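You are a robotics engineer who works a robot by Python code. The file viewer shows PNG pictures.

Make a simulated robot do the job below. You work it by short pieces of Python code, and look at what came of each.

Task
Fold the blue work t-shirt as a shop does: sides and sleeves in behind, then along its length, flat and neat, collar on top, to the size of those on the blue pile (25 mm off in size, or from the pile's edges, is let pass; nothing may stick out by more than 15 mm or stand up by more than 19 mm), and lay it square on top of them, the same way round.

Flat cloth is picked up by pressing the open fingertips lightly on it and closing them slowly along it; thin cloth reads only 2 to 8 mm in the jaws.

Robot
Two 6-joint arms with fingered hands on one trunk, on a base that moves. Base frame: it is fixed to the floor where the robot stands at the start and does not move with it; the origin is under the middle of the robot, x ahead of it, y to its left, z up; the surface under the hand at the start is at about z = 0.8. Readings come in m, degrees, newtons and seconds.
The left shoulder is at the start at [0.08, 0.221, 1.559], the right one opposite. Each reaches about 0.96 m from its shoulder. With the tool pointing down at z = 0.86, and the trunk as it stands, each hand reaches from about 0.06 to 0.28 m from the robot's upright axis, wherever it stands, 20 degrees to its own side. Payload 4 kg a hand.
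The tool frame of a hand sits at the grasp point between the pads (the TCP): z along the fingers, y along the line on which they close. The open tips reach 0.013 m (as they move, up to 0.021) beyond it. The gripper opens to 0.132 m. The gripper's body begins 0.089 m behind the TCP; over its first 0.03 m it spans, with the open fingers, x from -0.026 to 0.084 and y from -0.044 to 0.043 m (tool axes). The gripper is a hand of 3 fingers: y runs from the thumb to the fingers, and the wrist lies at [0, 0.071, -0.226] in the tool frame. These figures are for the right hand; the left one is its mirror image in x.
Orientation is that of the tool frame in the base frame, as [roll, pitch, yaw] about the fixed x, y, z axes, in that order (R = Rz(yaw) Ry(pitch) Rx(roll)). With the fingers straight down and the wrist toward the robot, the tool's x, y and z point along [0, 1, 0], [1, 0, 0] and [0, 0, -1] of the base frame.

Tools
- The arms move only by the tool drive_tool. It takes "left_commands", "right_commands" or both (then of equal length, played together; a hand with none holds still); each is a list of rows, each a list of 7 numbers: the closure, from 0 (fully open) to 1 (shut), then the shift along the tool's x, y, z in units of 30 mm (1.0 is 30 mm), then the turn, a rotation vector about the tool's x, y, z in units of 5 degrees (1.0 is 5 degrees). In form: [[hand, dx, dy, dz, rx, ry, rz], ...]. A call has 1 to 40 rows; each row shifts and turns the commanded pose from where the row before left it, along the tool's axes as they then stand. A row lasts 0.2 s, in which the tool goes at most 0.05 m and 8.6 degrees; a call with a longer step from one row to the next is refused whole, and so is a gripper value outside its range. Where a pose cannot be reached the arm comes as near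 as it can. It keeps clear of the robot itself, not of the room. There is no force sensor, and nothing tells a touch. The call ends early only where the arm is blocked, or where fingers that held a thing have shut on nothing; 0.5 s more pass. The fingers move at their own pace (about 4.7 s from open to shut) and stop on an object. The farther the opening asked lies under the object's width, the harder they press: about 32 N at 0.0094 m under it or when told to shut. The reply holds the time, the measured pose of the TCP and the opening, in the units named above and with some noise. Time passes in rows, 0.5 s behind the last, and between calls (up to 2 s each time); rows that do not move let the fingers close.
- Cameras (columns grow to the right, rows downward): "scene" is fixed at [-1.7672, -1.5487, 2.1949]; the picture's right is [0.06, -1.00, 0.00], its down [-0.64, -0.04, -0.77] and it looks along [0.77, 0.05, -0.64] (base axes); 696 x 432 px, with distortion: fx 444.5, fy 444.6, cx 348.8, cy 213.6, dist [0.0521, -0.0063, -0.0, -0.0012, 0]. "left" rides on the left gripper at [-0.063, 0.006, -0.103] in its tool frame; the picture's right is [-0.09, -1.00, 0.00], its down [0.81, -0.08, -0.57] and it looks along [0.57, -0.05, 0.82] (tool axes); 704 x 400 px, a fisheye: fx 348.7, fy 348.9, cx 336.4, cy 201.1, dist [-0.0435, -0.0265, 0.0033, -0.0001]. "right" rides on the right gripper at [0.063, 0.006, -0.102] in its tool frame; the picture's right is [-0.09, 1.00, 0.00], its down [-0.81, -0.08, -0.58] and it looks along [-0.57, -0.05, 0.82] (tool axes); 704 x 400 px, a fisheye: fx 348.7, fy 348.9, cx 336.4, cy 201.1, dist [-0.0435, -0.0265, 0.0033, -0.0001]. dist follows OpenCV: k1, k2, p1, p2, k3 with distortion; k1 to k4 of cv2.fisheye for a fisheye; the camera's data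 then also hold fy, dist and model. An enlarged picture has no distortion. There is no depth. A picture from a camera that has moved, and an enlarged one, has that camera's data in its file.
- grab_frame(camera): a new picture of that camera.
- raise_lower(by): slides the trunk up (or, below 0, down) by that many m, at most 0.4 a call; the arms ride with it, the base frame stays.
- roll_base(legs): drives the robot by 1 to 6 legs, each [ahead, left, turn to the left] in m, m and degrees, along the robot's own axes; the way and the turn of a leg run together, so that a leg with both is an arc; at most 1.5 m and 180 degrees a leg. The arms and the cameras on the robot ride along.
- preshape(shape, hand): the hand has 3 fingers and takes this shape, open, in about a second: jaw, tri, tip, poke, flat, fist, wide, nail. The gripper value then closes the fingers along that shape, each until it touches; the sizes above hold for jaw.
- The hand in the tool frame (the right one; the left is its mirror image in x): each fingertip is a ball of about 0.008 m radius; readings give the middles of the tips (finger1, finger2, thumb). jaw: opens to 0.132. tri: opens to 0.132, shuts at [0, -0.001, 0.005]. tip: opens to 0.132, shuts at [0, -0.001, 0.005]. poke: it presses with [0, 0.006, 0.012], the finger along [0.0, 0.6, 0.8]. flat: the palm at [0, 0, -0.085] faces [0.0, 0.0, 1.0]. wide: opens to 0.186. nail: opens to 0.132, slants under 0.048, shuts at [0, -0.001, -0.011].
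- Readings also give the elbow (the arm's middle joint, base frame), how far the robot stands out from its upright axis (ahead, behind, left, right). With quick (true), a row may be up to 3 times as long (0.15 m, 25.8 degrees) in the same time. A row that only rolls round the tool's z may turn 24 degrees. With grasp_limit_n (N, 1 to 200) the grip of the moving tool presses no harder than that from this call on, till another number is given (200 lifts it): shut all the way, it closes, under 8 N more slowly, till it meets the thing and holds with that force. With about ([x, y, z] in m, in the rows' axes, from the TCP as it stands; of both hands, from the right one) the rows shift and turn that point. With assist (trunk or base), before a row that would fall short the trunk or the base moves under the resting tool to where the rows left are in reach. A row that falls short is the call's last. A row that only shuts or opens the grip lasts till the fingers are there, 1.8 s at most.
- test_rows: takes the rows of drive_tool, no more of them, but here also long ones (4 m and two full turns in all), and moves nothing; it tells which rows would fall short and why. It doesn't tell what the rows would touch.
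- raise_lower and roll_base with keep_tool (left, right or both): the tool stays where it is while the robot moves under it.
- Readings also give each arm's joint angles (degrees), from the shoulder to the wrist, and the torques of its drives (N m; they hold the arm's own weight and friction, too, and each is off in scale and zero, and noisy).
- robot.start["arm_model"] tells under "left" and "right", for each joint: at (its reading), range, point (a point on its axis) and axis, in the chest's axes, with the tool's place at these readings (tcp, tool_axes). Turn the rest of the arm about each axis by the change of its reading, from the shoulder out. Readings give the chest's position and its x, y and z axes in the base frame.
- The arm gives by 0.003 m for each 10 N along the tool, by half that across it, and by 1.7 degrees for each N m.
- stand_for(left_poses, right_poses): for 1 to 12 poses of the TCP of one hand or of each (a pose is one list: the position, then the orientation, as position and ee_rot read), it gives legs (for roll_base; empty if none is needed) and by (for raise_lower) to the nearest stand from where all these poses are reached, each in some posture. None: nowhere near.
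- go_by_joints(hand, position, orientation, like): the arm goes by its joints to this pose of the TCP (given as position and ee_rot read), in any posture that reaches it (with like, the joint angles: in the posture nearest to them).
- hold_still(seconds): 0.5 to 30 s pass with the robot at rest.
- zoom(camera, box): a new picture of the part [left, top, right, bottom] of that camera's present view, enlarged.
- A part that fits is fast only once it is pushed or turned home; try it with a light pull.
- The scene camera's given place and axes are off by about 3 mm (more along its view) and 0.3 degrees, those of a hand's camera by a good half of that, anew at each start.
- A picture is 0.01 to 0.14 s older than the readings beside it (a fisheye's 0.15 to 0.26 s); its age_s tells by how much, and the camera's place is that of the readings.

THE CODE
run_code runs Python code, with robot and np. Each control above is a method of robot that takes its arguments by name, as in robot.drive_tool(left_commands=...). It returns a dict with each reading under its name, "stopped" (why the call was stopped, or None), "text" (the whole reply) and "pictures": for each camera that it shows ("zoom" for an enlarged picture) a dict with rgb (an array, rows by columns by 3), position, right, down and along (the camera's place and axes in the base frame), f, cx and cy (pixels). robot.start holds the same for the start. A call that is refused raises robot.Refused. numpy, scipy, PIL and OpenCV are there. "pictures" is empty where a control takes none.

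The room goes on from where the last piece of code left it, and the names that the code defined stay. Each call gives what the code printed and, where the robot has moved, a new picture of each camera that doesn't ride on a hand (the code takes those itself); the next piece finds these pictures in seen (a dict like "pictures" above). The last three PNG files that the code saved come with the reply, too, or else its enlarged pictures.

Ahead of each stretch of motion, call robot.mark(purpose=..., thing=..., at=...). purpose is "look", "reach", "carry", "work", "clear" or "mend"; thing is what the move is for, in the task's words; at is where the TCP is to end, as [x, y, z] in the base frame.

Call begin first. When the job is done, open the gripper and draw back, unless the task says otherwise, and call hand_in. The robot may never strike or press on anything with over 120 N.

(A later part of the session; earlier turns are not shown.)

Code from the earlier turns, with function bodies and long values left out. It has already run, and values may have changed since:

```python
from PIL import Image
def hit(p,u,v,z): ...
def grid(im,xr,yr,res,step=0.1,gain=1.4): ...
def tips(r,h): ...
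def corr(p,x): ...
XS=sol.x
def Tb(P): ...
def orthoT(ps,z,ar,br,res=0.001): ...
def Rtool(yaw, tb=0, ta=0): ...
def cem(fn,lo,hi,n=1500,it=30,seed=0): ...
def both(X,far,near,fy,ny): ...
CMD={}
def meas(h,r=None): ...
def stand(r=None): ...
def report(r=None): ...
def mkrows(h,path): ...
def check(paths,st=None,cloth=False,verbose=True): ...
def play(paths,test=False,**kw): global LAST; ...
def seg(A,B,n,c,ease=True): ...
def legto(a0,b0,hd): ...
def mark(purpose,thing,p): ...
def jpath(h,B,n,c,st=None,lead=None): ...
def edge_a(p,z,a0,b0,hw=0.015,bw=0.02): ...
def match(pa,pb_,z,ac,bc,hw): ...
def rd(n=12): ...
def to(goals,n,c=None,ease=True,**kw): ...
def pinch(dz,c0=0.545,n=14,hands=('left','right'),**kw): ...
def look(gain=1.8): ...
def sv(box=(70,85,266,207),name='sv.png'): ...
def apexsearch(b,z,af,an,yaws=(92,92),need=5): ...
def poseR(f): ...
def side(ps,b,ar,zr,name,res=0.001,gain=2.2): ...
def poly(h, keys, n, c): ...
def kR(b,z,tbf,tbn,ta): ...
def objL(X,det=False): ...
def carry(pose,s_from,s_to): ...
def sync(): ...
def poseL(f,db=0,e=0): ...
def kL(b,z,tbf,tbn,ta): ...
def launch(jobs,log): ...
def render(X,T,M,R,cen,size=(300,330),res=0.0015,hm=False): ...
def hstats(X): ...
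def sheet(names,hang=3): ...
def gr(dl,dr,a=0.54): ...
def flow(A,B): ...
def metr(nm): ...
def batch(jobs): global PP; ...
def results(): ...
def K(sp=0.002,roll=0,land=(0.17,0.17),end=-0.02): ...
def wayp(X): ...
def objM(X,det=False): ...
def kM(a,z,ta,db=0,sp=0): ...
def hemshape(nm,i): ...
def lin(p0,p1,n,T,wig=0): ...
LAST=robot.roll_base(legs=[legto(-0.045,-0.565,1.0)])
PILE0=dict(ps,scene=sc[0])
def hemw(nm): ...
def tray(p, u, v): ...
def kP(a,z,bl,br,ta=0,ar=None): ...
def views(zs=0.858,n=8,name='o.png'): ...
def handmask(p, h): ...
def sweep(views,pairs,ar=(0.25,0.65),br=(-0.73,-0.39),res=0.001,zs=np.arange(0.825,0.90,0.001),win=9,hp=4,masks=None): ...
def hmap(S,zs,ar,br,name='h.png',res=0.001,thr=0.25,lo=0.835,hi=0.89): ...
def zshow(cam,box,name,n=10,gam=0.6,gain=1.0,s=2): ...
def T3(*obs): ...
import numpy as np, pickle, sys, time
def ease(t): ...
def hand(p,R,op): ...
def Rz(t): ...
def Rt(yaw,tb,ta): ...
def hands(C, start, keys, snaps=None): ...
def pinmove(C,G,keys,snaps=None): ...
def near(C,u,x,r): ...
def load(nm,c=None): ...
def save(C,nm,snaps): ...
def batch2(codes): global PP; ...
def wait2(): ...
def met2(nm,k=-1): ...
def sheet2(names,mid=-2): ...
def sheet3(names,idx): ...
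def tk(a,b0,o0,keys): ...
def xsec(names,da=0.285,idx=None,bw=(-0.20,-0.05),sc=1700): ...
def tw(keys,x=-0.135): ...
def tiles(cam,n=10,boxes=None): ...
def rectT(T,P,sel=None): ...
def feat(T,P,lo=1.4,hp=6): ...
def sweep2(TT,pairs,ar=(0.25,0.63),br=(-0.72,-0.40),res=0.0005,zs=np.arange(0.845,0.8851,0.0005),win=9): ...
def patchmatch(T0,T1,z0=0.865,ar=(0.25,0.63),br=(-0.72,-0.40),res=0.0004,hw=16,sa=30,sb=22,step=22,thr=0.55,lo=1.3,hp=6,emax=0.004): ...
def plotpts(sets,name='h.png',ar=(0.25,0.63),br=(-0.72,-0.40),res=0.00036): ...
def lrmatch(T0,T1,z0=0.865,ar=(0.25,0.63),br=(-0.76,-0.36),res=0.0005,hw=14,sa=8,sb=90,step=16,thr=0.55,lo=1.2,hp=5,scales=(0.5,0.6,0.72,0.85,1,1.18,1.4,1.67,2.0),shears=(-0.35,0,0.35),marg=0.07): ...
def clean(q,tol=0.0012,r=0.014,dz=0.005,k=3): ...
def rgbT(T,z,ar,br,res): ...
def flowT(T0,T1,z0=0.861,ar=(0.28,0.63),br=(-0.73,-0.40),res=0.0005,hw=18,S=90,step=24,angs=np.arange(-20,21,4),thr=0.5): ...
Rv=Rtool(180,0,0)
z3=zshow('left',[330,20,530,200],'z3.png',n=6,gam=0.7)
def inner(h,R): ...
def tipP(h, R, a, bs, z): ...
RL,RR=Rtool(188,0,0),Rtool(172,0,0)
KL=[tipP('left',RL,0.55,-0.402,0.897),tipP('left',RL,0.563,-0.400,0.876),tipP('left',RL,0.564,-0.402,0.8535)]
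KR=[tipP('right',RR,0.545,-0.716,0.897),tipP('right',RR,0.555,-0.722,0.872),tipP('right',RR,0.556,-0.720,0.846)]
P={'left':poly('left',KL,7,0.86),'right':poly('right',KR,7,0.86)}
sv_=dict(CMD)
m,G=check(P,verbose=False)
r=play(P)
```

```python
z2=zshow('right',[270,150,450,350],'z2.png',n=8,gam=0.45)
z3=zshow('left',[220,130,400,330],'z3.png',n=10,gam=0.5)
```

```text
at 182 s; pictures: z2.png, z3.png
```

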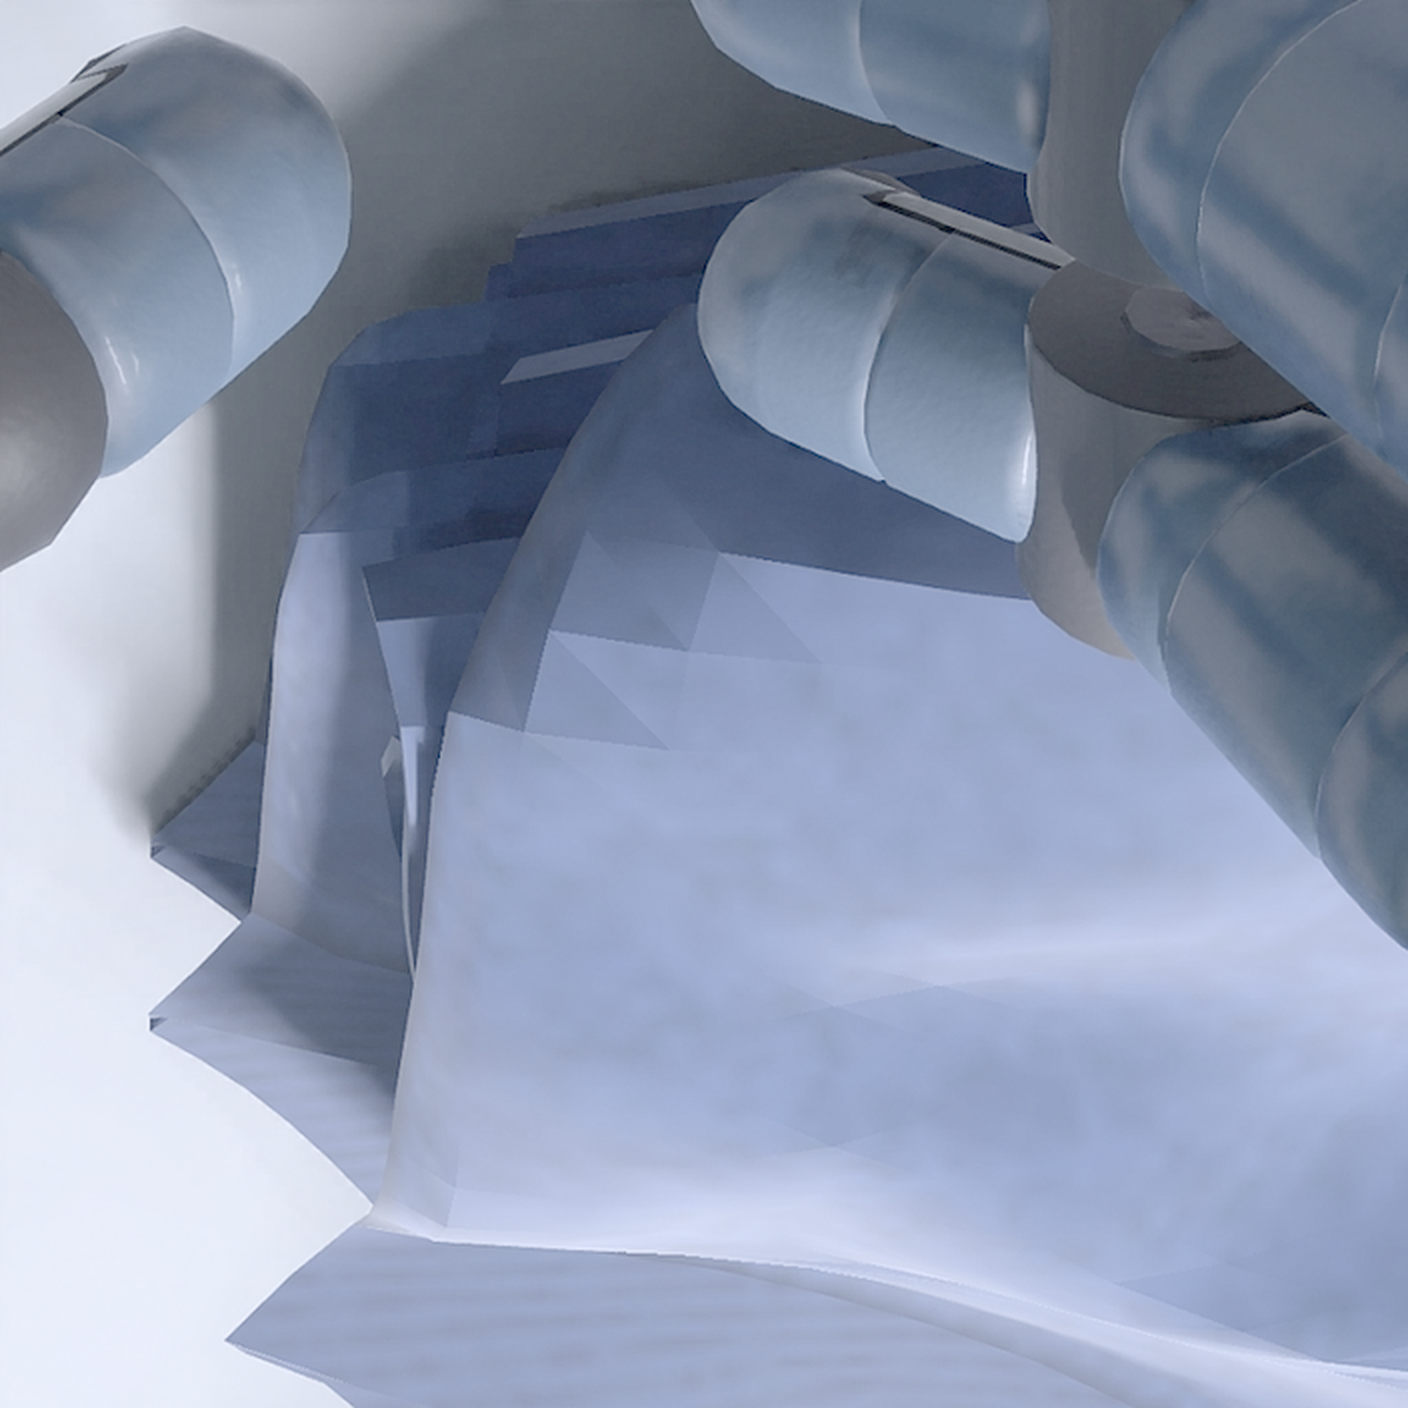

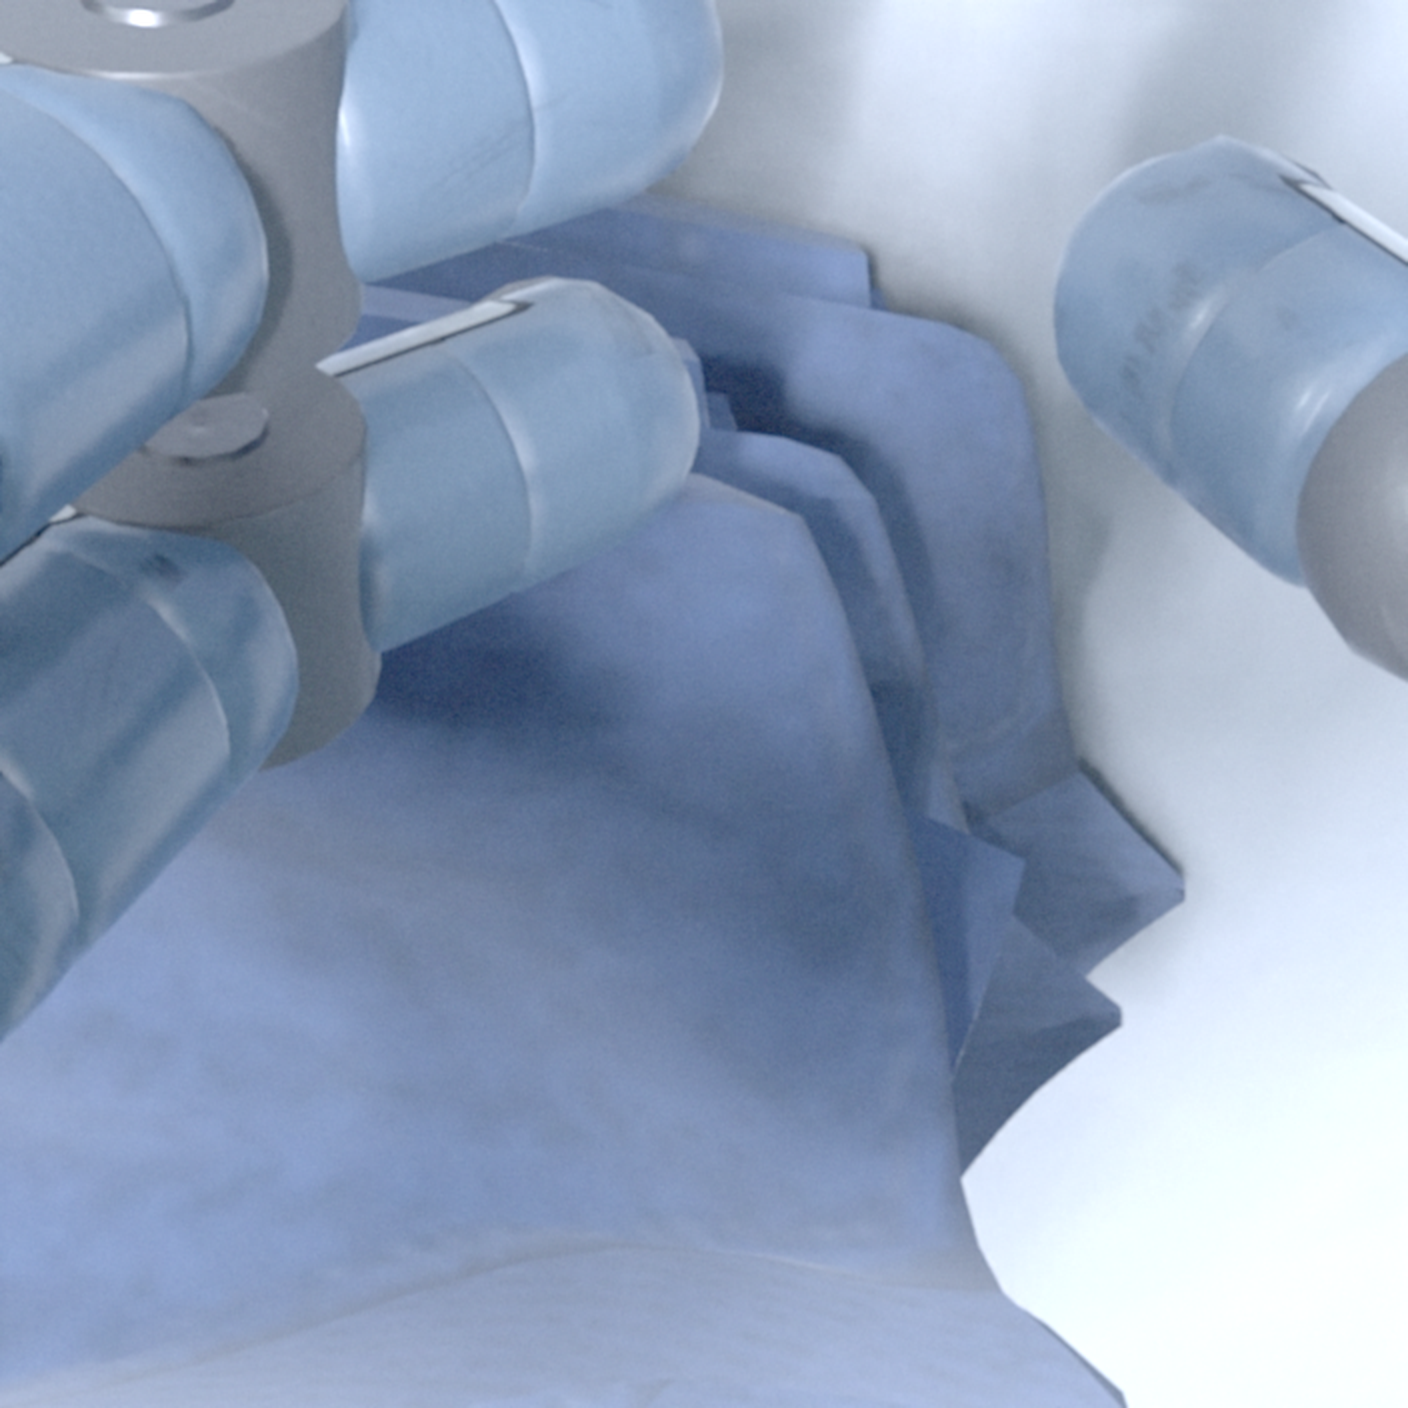

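```python
P={'left':poly('left',[tipP('left',RL,0.564,-0.400,0.8555)],3,0.86),'right':poly('right',[tipP('right',RR,0.557,-0.722,0.849)],3,0.86)}
mark('mend','blue work t-shirt',P['right'][-1][0])
r=play(P)
z2=zshow('right',[270,150,450,350],'z2.png',n=8,gam=0.45)
z3=zshow('left',[220,130,400,330],'z3.png',n=10,gam=0.5)
z1=corr(zshow('scene',[205,142,255,186],'z1.png',n=10,gam=0.55),XS)
```

```text
t 182.7 stopped None stand [-0.041 -0.566  1.     1.55 ]
left [ 0.5811 -0.3773  0.8605] err mm [1.2 0.1 0.5] deg [-0.1 -0.1  0.1] open 0.019 tipz [0.8561 0.856  0.8568] q [-6.0, 18.4, 0.0, 57.7, -13.8, -37.3, -158.9] tq [-0.15, 14.65, -0.72, 5.98, -0.4, 0.56, -0.15]
right [ 0.5716 -0.7433  0.8547] err mm [-0.1  0.9  0.5] deg [-0.2 -0.1  0.2] open 0.0187 tipz [0.8478 0.8494 0.8506] q [-5.8, 15.7, 0.0, 60.5, -15.6, -38.0, -156.5] tq [0.13, 13.95, 0.59, 5.87, -0.23, 0.38, 0.05]
at 183 s; pictures: scene, z2.png, z3.png, z1.png
```

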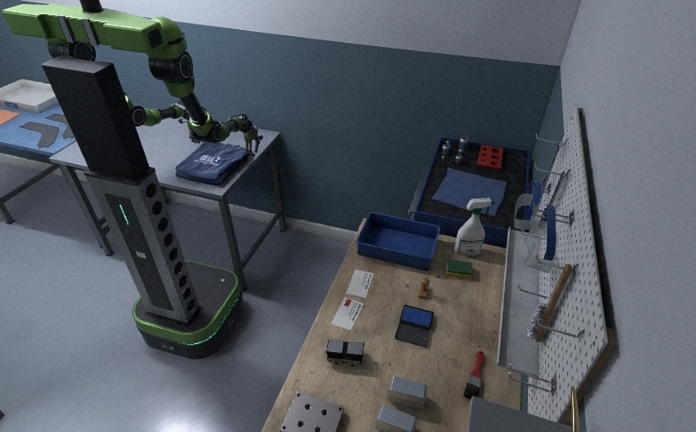

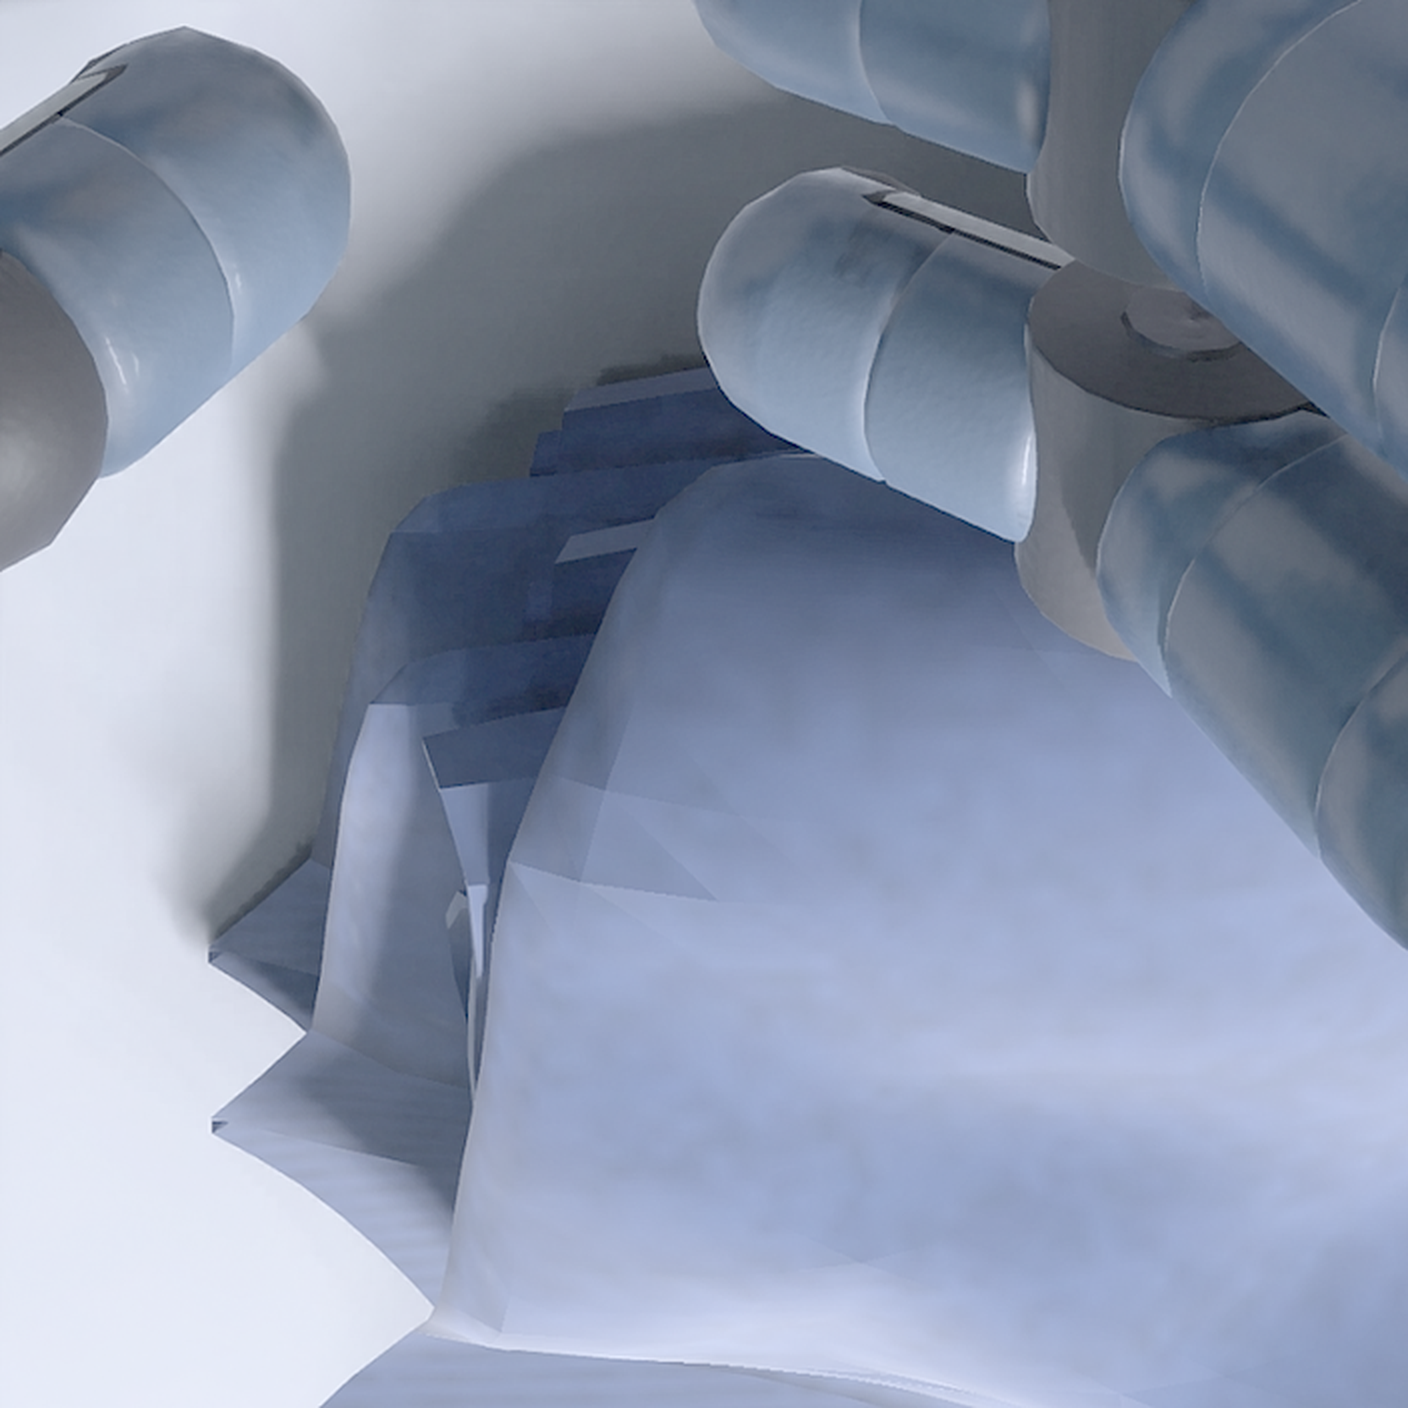

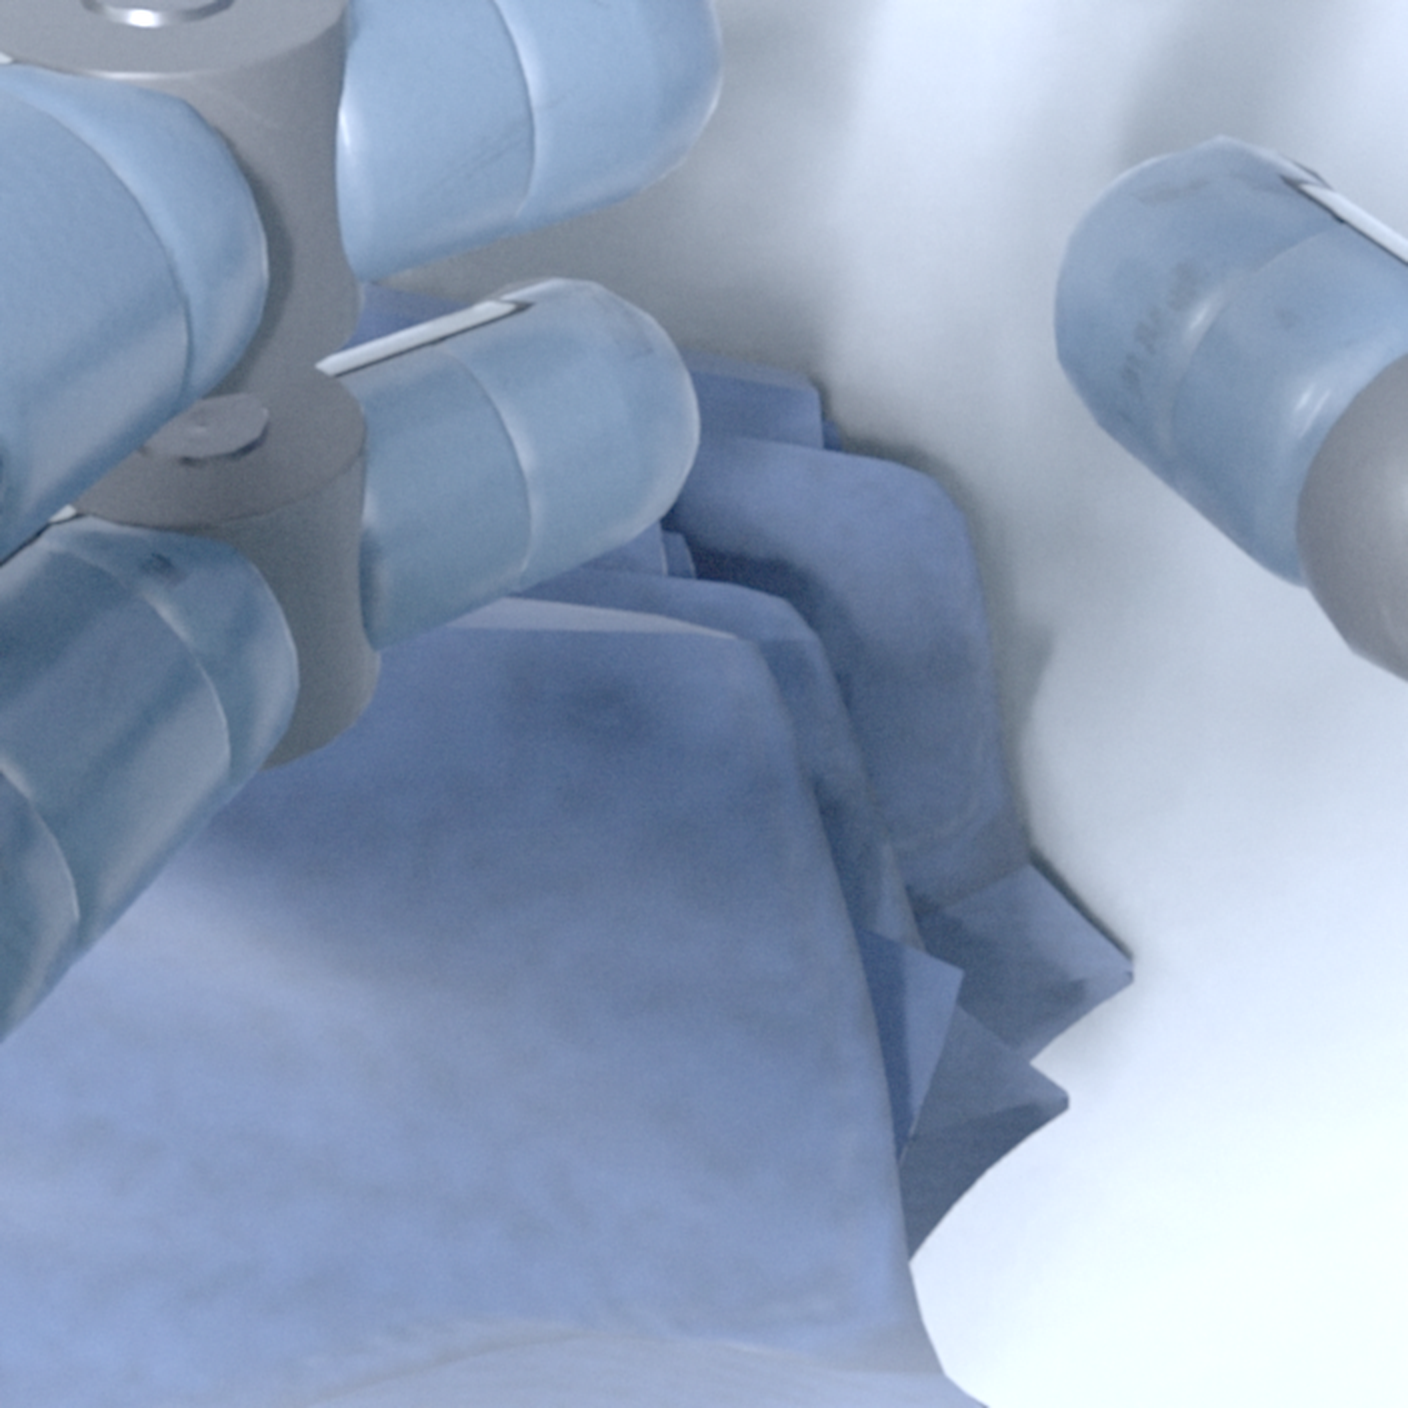

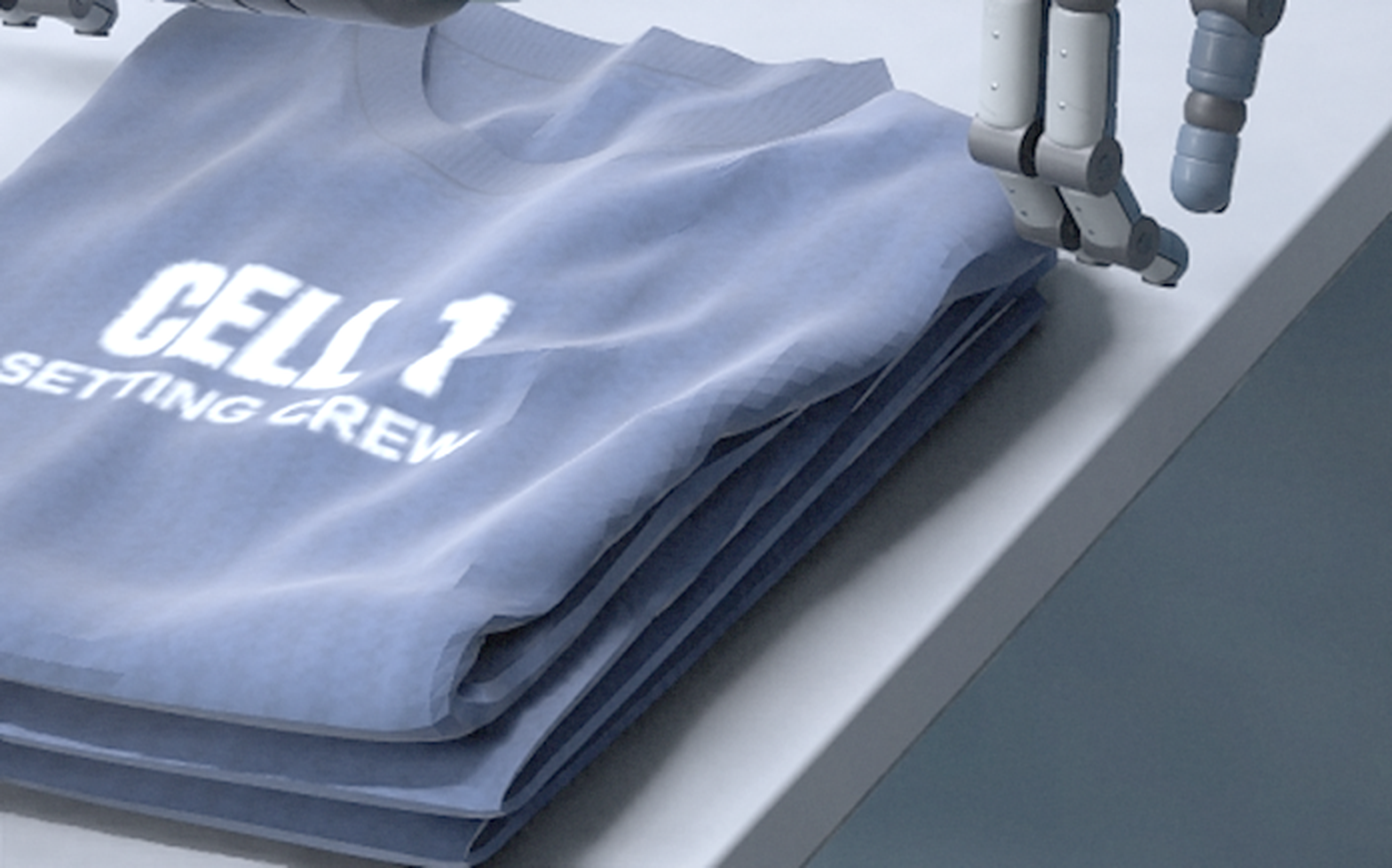

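```python
print('cam',Tb(z2['position']).round(3),Tb(z3['position']).round(3))
for u,v in ((715,465),(655,518),(800,455)):
    print('R',(u,v),[Tb(hit(z2,u/2,v/2,z)).round(4) for z in (0.836,0.839,0.842,0.846)])
for u,v in ((735,638),(760,642),(520,598)):
    print('L',(u,v),[Tb(hit(z3,u/2,v/2,z)).round(4) for z in (0.846,0.85,0.854,0.858)])
print('hem corner R',[Tb(hit(z2,425/2,740/2,z)).round(4) for z in (0.846,0.85,0.854)])
```

```text
cam [ 0.557 -0.805  0.956] [ 0.566 -0.316  0.963]
R (715, 465) [array([ 0.5661, -0.7098,  0.836 ]), array([ 0.5658, -0.7121,  0.839 ]), array([ 0.5656, -0.7145,  0.842 ]), array([ 0.5653, -0.7176,  0.846 ])]
R (655, 518) [array([ 0.571 , -0.7061,  0.836 ]), array([ 0.5707, -0.7085,  0.839 ]), array([ 0.5703, -0.711 ,  0.842 ]), array([ 0.5699, -0.7142,  0.846 ])]
R (800, 455) [array([ 0.5602, -0.7093,  0.836 ]), array([ 0.5601, -0.7117,  0.839 ]), array([ 0.56  , -0.7141,  0.842 ]), array([ 0.5599, -0.7172,  0.846 ])]
L (735, 638) [array([ 0.5771, -0.4115,  0.846 ]), array([ 0.5767, -0.4082,  0.85  ]), array([ 0.5763, -0.405 ,  0.854 ]), array([ 0.5759, -0.4017,  0.858 ])]
L (760, 642) [array([ 0.5788, -0.4114,  0.846 ]), array([ 0.5783, -0.4082,  0.85  ]), array([ 0.5779, -0.4049,  0.854 ]), array([ 0.5774, -0.4017,  0.858 ])]
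L (520, 598) [array([ 0.5626, -0.4114,  0.846 ]), array([ 0.5627, -0.4081,  0.85  ]), array([ 0.5628, -0.4049,  0.854 ]), array([ 0.5629, -0.4017,  0.858 ])]
hem corner R [array([ 0.5893, -0.6983,  0.846 ]), array([ 0.5882, -0.7021,  0.85  ]), array([ 0.587, -0.706,  0.854])]
at 183 s; pictures: none, as the robot has not moved
```

```python
pR=CMD['right'][0]; pL=CMD['left'][0]
KR=[([pR[0]-0.003,pR[1],0.884],RR),([0.556,-0.712,0.897],RR),([0.545,-0.683,0.886],RR),([0.545,-0.682,0.858],RR)]
KL=[([pL[0]-0.003,pL[1],0.886],RL),([0.55,-0.405,0.912],Rtool(185,0,0)),([0.505,-0.44,0.915],Rv)]
P={'left':poly('left',KL,10,0.86),'right':poly('right',KR,10,0.86)}
sv_=dict(CMD)
for h in P: CMD[h]=(P[h][-1][0],P[h][-1][1])
P['right']+=[P['right'][-1]]+poly('right',[([0.547,-0.666,0.858],Rtool(176,0,0))],5,0.86); P['left']+=[P['left'][-1]]*6
CMD.update(sv_)
m,G=check(P,verbose=False); print(m.round(0)); print(np.array([p[0] for p in P['right']]).round(3))
r=play(P,test=True)
assert 'every row is in reach' in r['text']
mark('mend','blue work t-shirt',P['right'][-1][0])
r=play(P)
V=views(n=4)
z2=zshow('right',[150,10,450,230],'z2.png',n=4,gam=0.5)
```

```text
[13. 12. 11. 11. 10. 10. 10.  9.  9.  9.  9.  9.  9.  9.  9.  9.]
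[[ 0.571 -0.744  0.861]
 [ 0.57  -0.744  0.872]
 [ 0.568 -0.742  0.885]
 [ 0.563 -0.729  0.89 ]
 [ 0.557 -0.715  0.896]
 [ 0.552 -0.7    0.893]
 [ 0.546 -0.686  0.887]
 [ 0.545 -0.683  0.876]
 [ 0.545 -0.682  0.865]
 [ 0.545 -0.682  0.858]
 [ 0.545 -0.682  0.858]
 [ 0.545 -0.68   0.858]
 [ 0.546 -0.676  0.858]
 [ 0.546 -0.672  0.858]
 [ 0.547 -0.668  0.858]
 [ 0.547 -0.666  0.858]]
every row is in reach
left fingertips at the last pose, as now bent (base frame): [[0.362, -0.539, 0.91], [0.355, -0.562, 0.911], [0.393, -0.56, 0.912]]
right fingertips at the last pose, as now bent (base frame): [[0.338, -0.789, 0.853], [0.346, -0.767, 0.854], [0.376, -0.79, 0.855]]
t 186.5 stopped None stand [-0.041 -0.566  1.     1.55 ]
left [ 0.5058 -0.4403  0.9156] err mm [ 0.8 -0.3  0.6] deg [ 0.1 -0.1  0.3] open 0.019 tipz [0.9113 0.911  0.9119] q [-14.4, 4.9, 0.0, 85.1, -11.3, -51.2, -162.4] tq [-0.41, 10.49, -0.63, 6.45, -0.51, 0.6, -0.09]
right [ 0.5479 -0.666   0.8607] err mm [ 0.9 -0.   2.7] deg [-0.4  0.1 -0.1] open 0.0197 tipz [0.8562 0.8554 0.8569] q [-15.4, 14.0, 0.0, 64.0, -20.3, -41.7, -148.8] tq [-1.45, 11.52, 0.81, 5.01, 0.5, 0.49, 0.19]
at 187 s; pictures: scene, hands.png, sv.png, z2.png
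```

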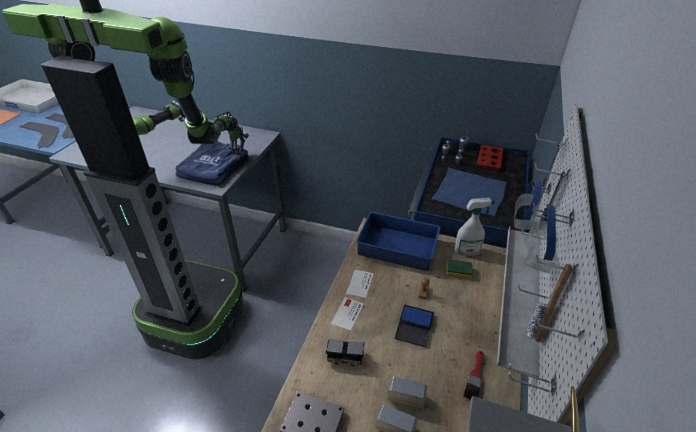

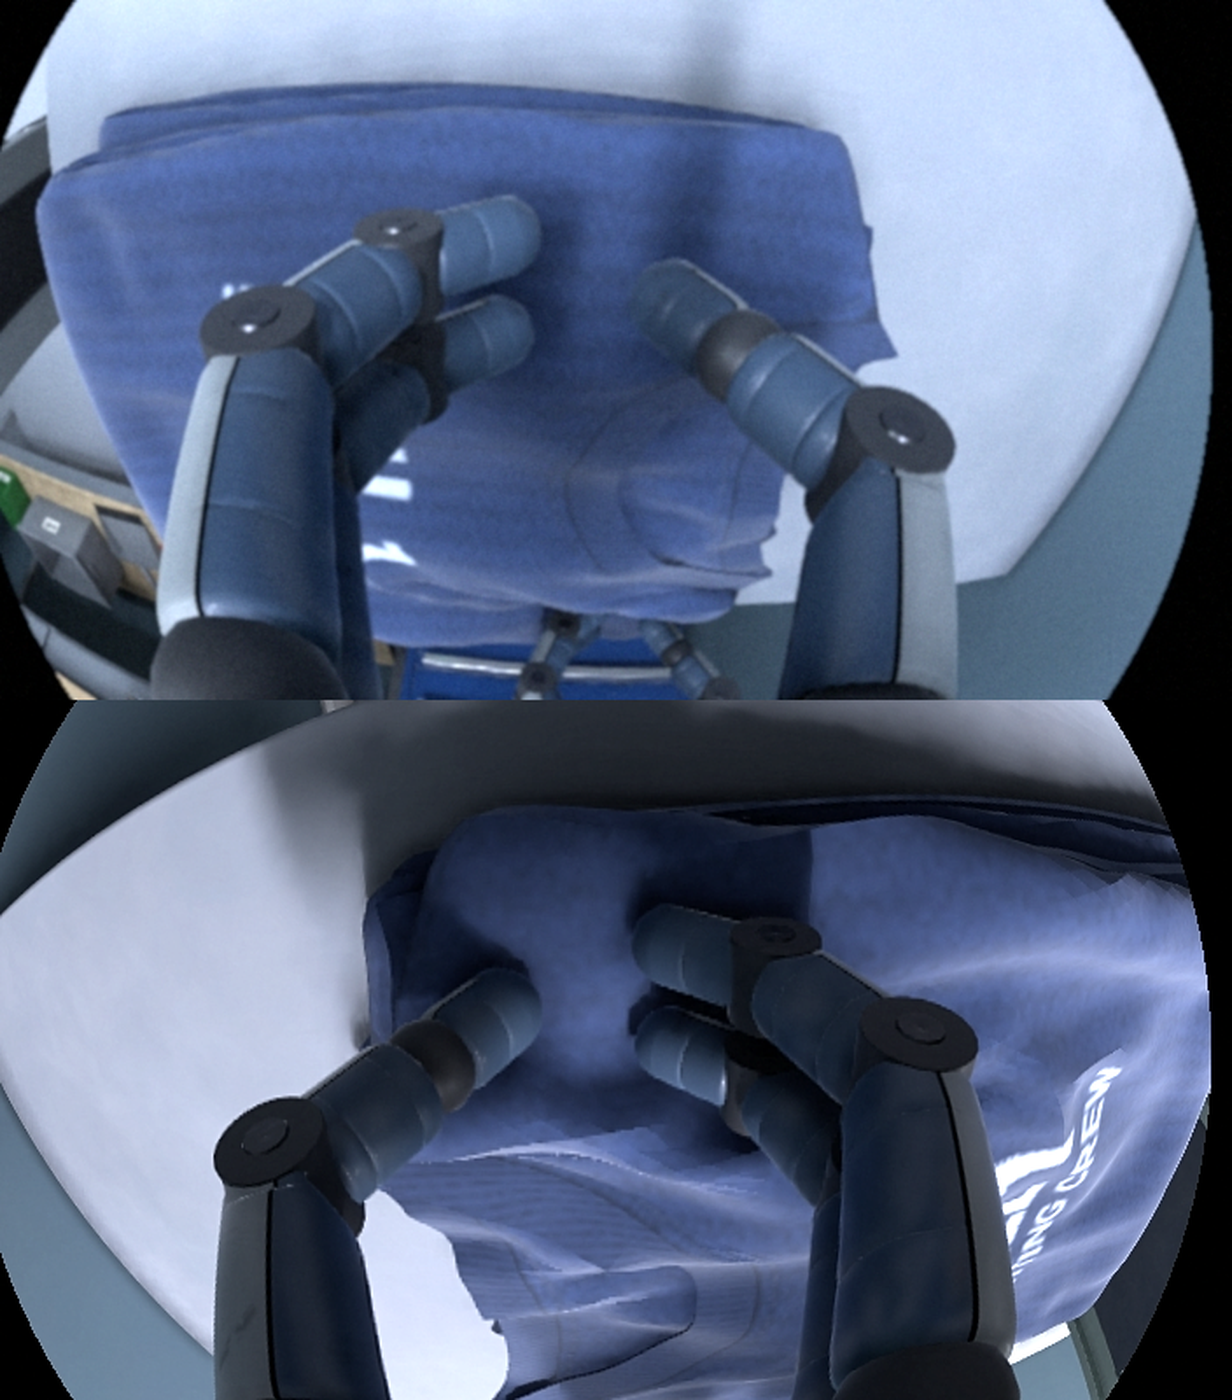

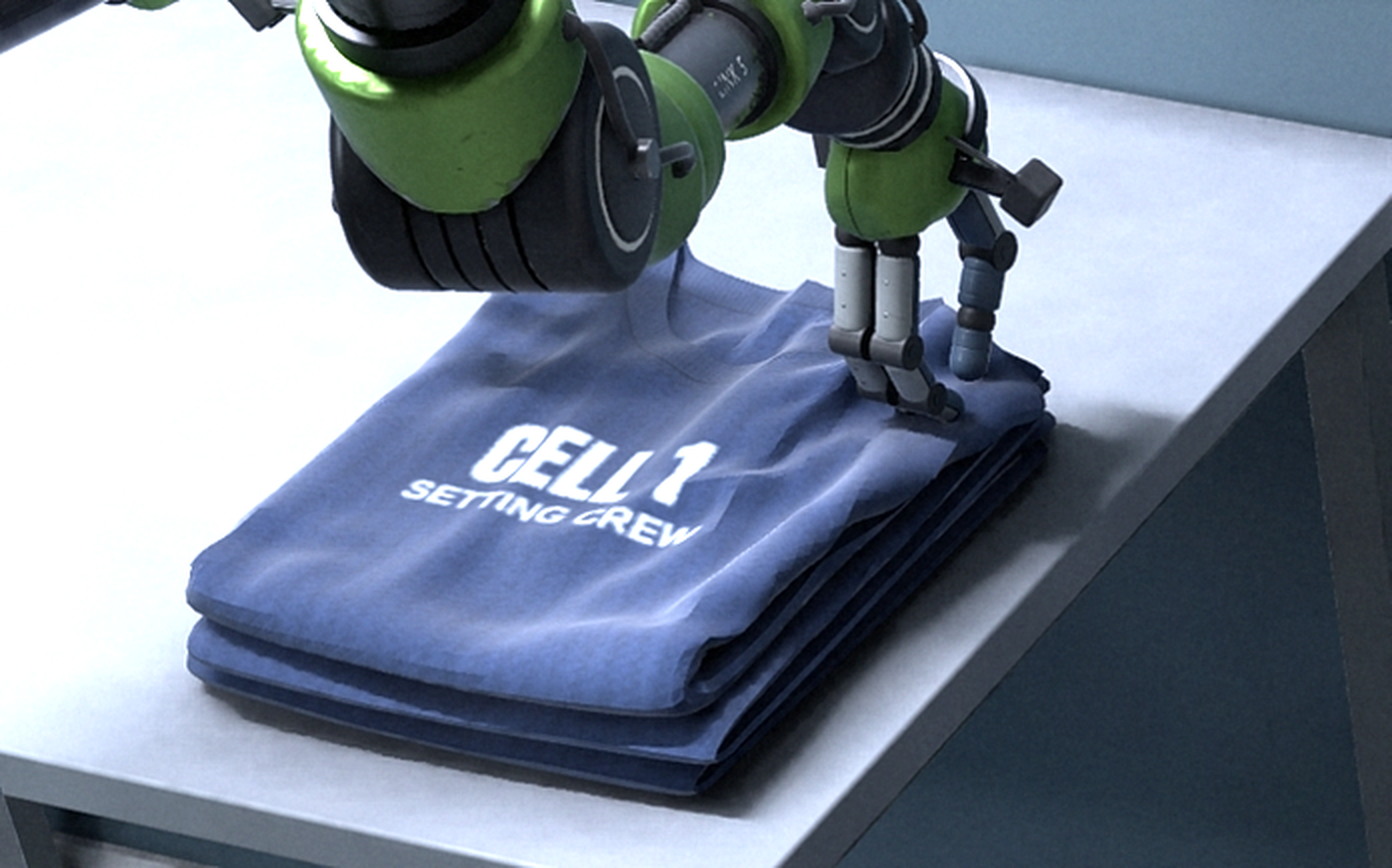

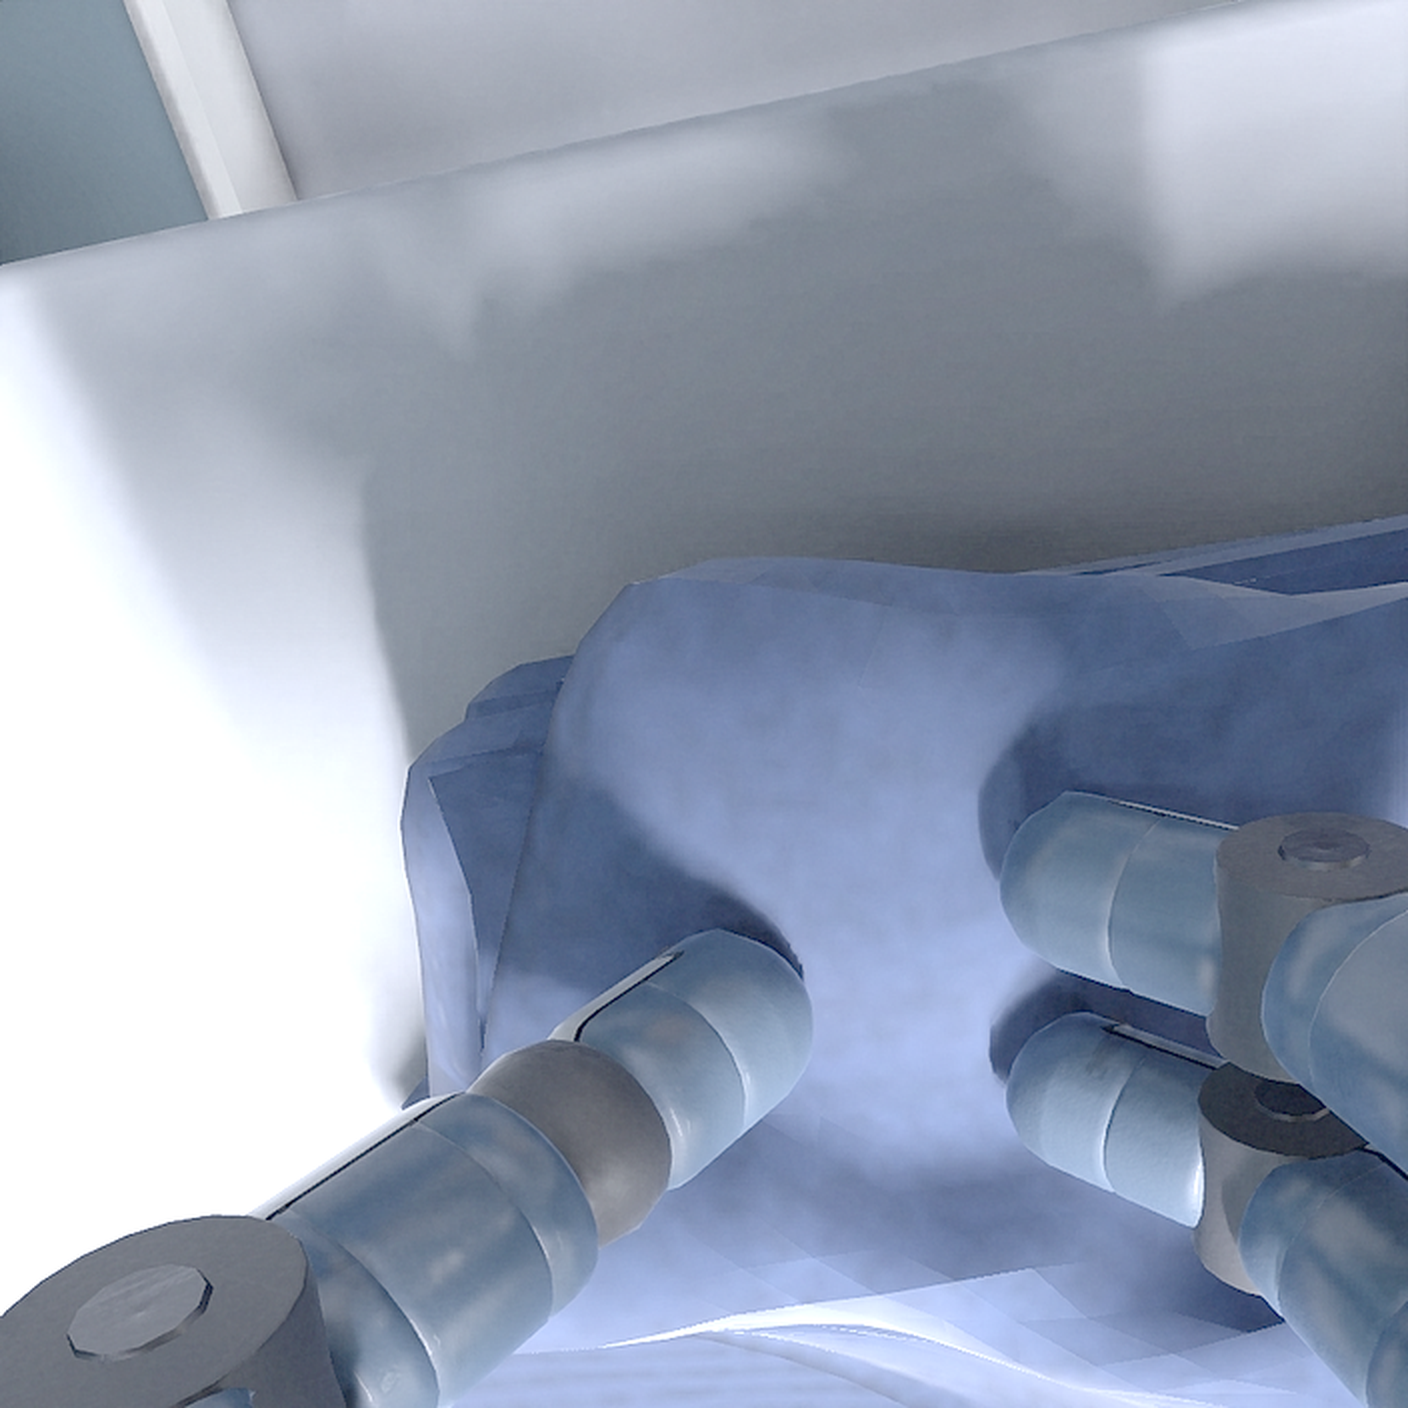

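```python
for u,v in ((632,585),(720,558),(830,558),(1000,573),(1160,575),(1300,595),(1400,583)):
    print((u,v),[Tb(hit(z2,u/2,v/2,z)).round(4) for z in (0.842,0.85)])
print('hem corner',[Tb(hit(z2,428/2,778/2,z)).round(4) for z in (0.846,0.85)])
zl=zshow('left',[260,250,460,399],'zl.png',n=10,gam=0.7)
zr=zshow('right',[200,215,480,399],'zr.png',n=5,gam=0.6)
Image.open('o.png').save('o2.png')
```

```text
(632, 585) [array([ 0.5663, -0.7059,  0.842 ]), array([ 0.5644, -0.7073,  0.85  ])]
(720, 558) [array([ 0.5579, -0.7068,  0.842 ]), array([ 0.5566, -0.7082,  0.85  ])]
(830, 558) [array([ 0.5484, -0.7052,  0.842 ]), array([ 0.5476, -0.7067,  0.85  ])]
(1000, 573) [array([ 0.5337, -0.7015,  0.842 ]), array([ 0.5339, -0.7032,  0.85  ])]
(1160, 575) [array([ 0.5196, -0.699 ,  0.842 ]), array([ 0.5208, -0.7009,  0.85  ])]
(1300, 595) [array([ 0.5073, -0.6952,  0.842 ]), array([ 0.5093, -0.6974,  0.85  ])]
(1400, 583) [array([ 0.4985, -0.6948,  0.842 ]), array([ 0.5011, -0.697 ,  0.85  ])]
hem corner [array([ 0.5892, -0.6932,  0.846 ]), array([ 0.5874, -0.6943,  0.85  ])]
at 187 s; pictures: zl.png, zr.png, o2.png
```

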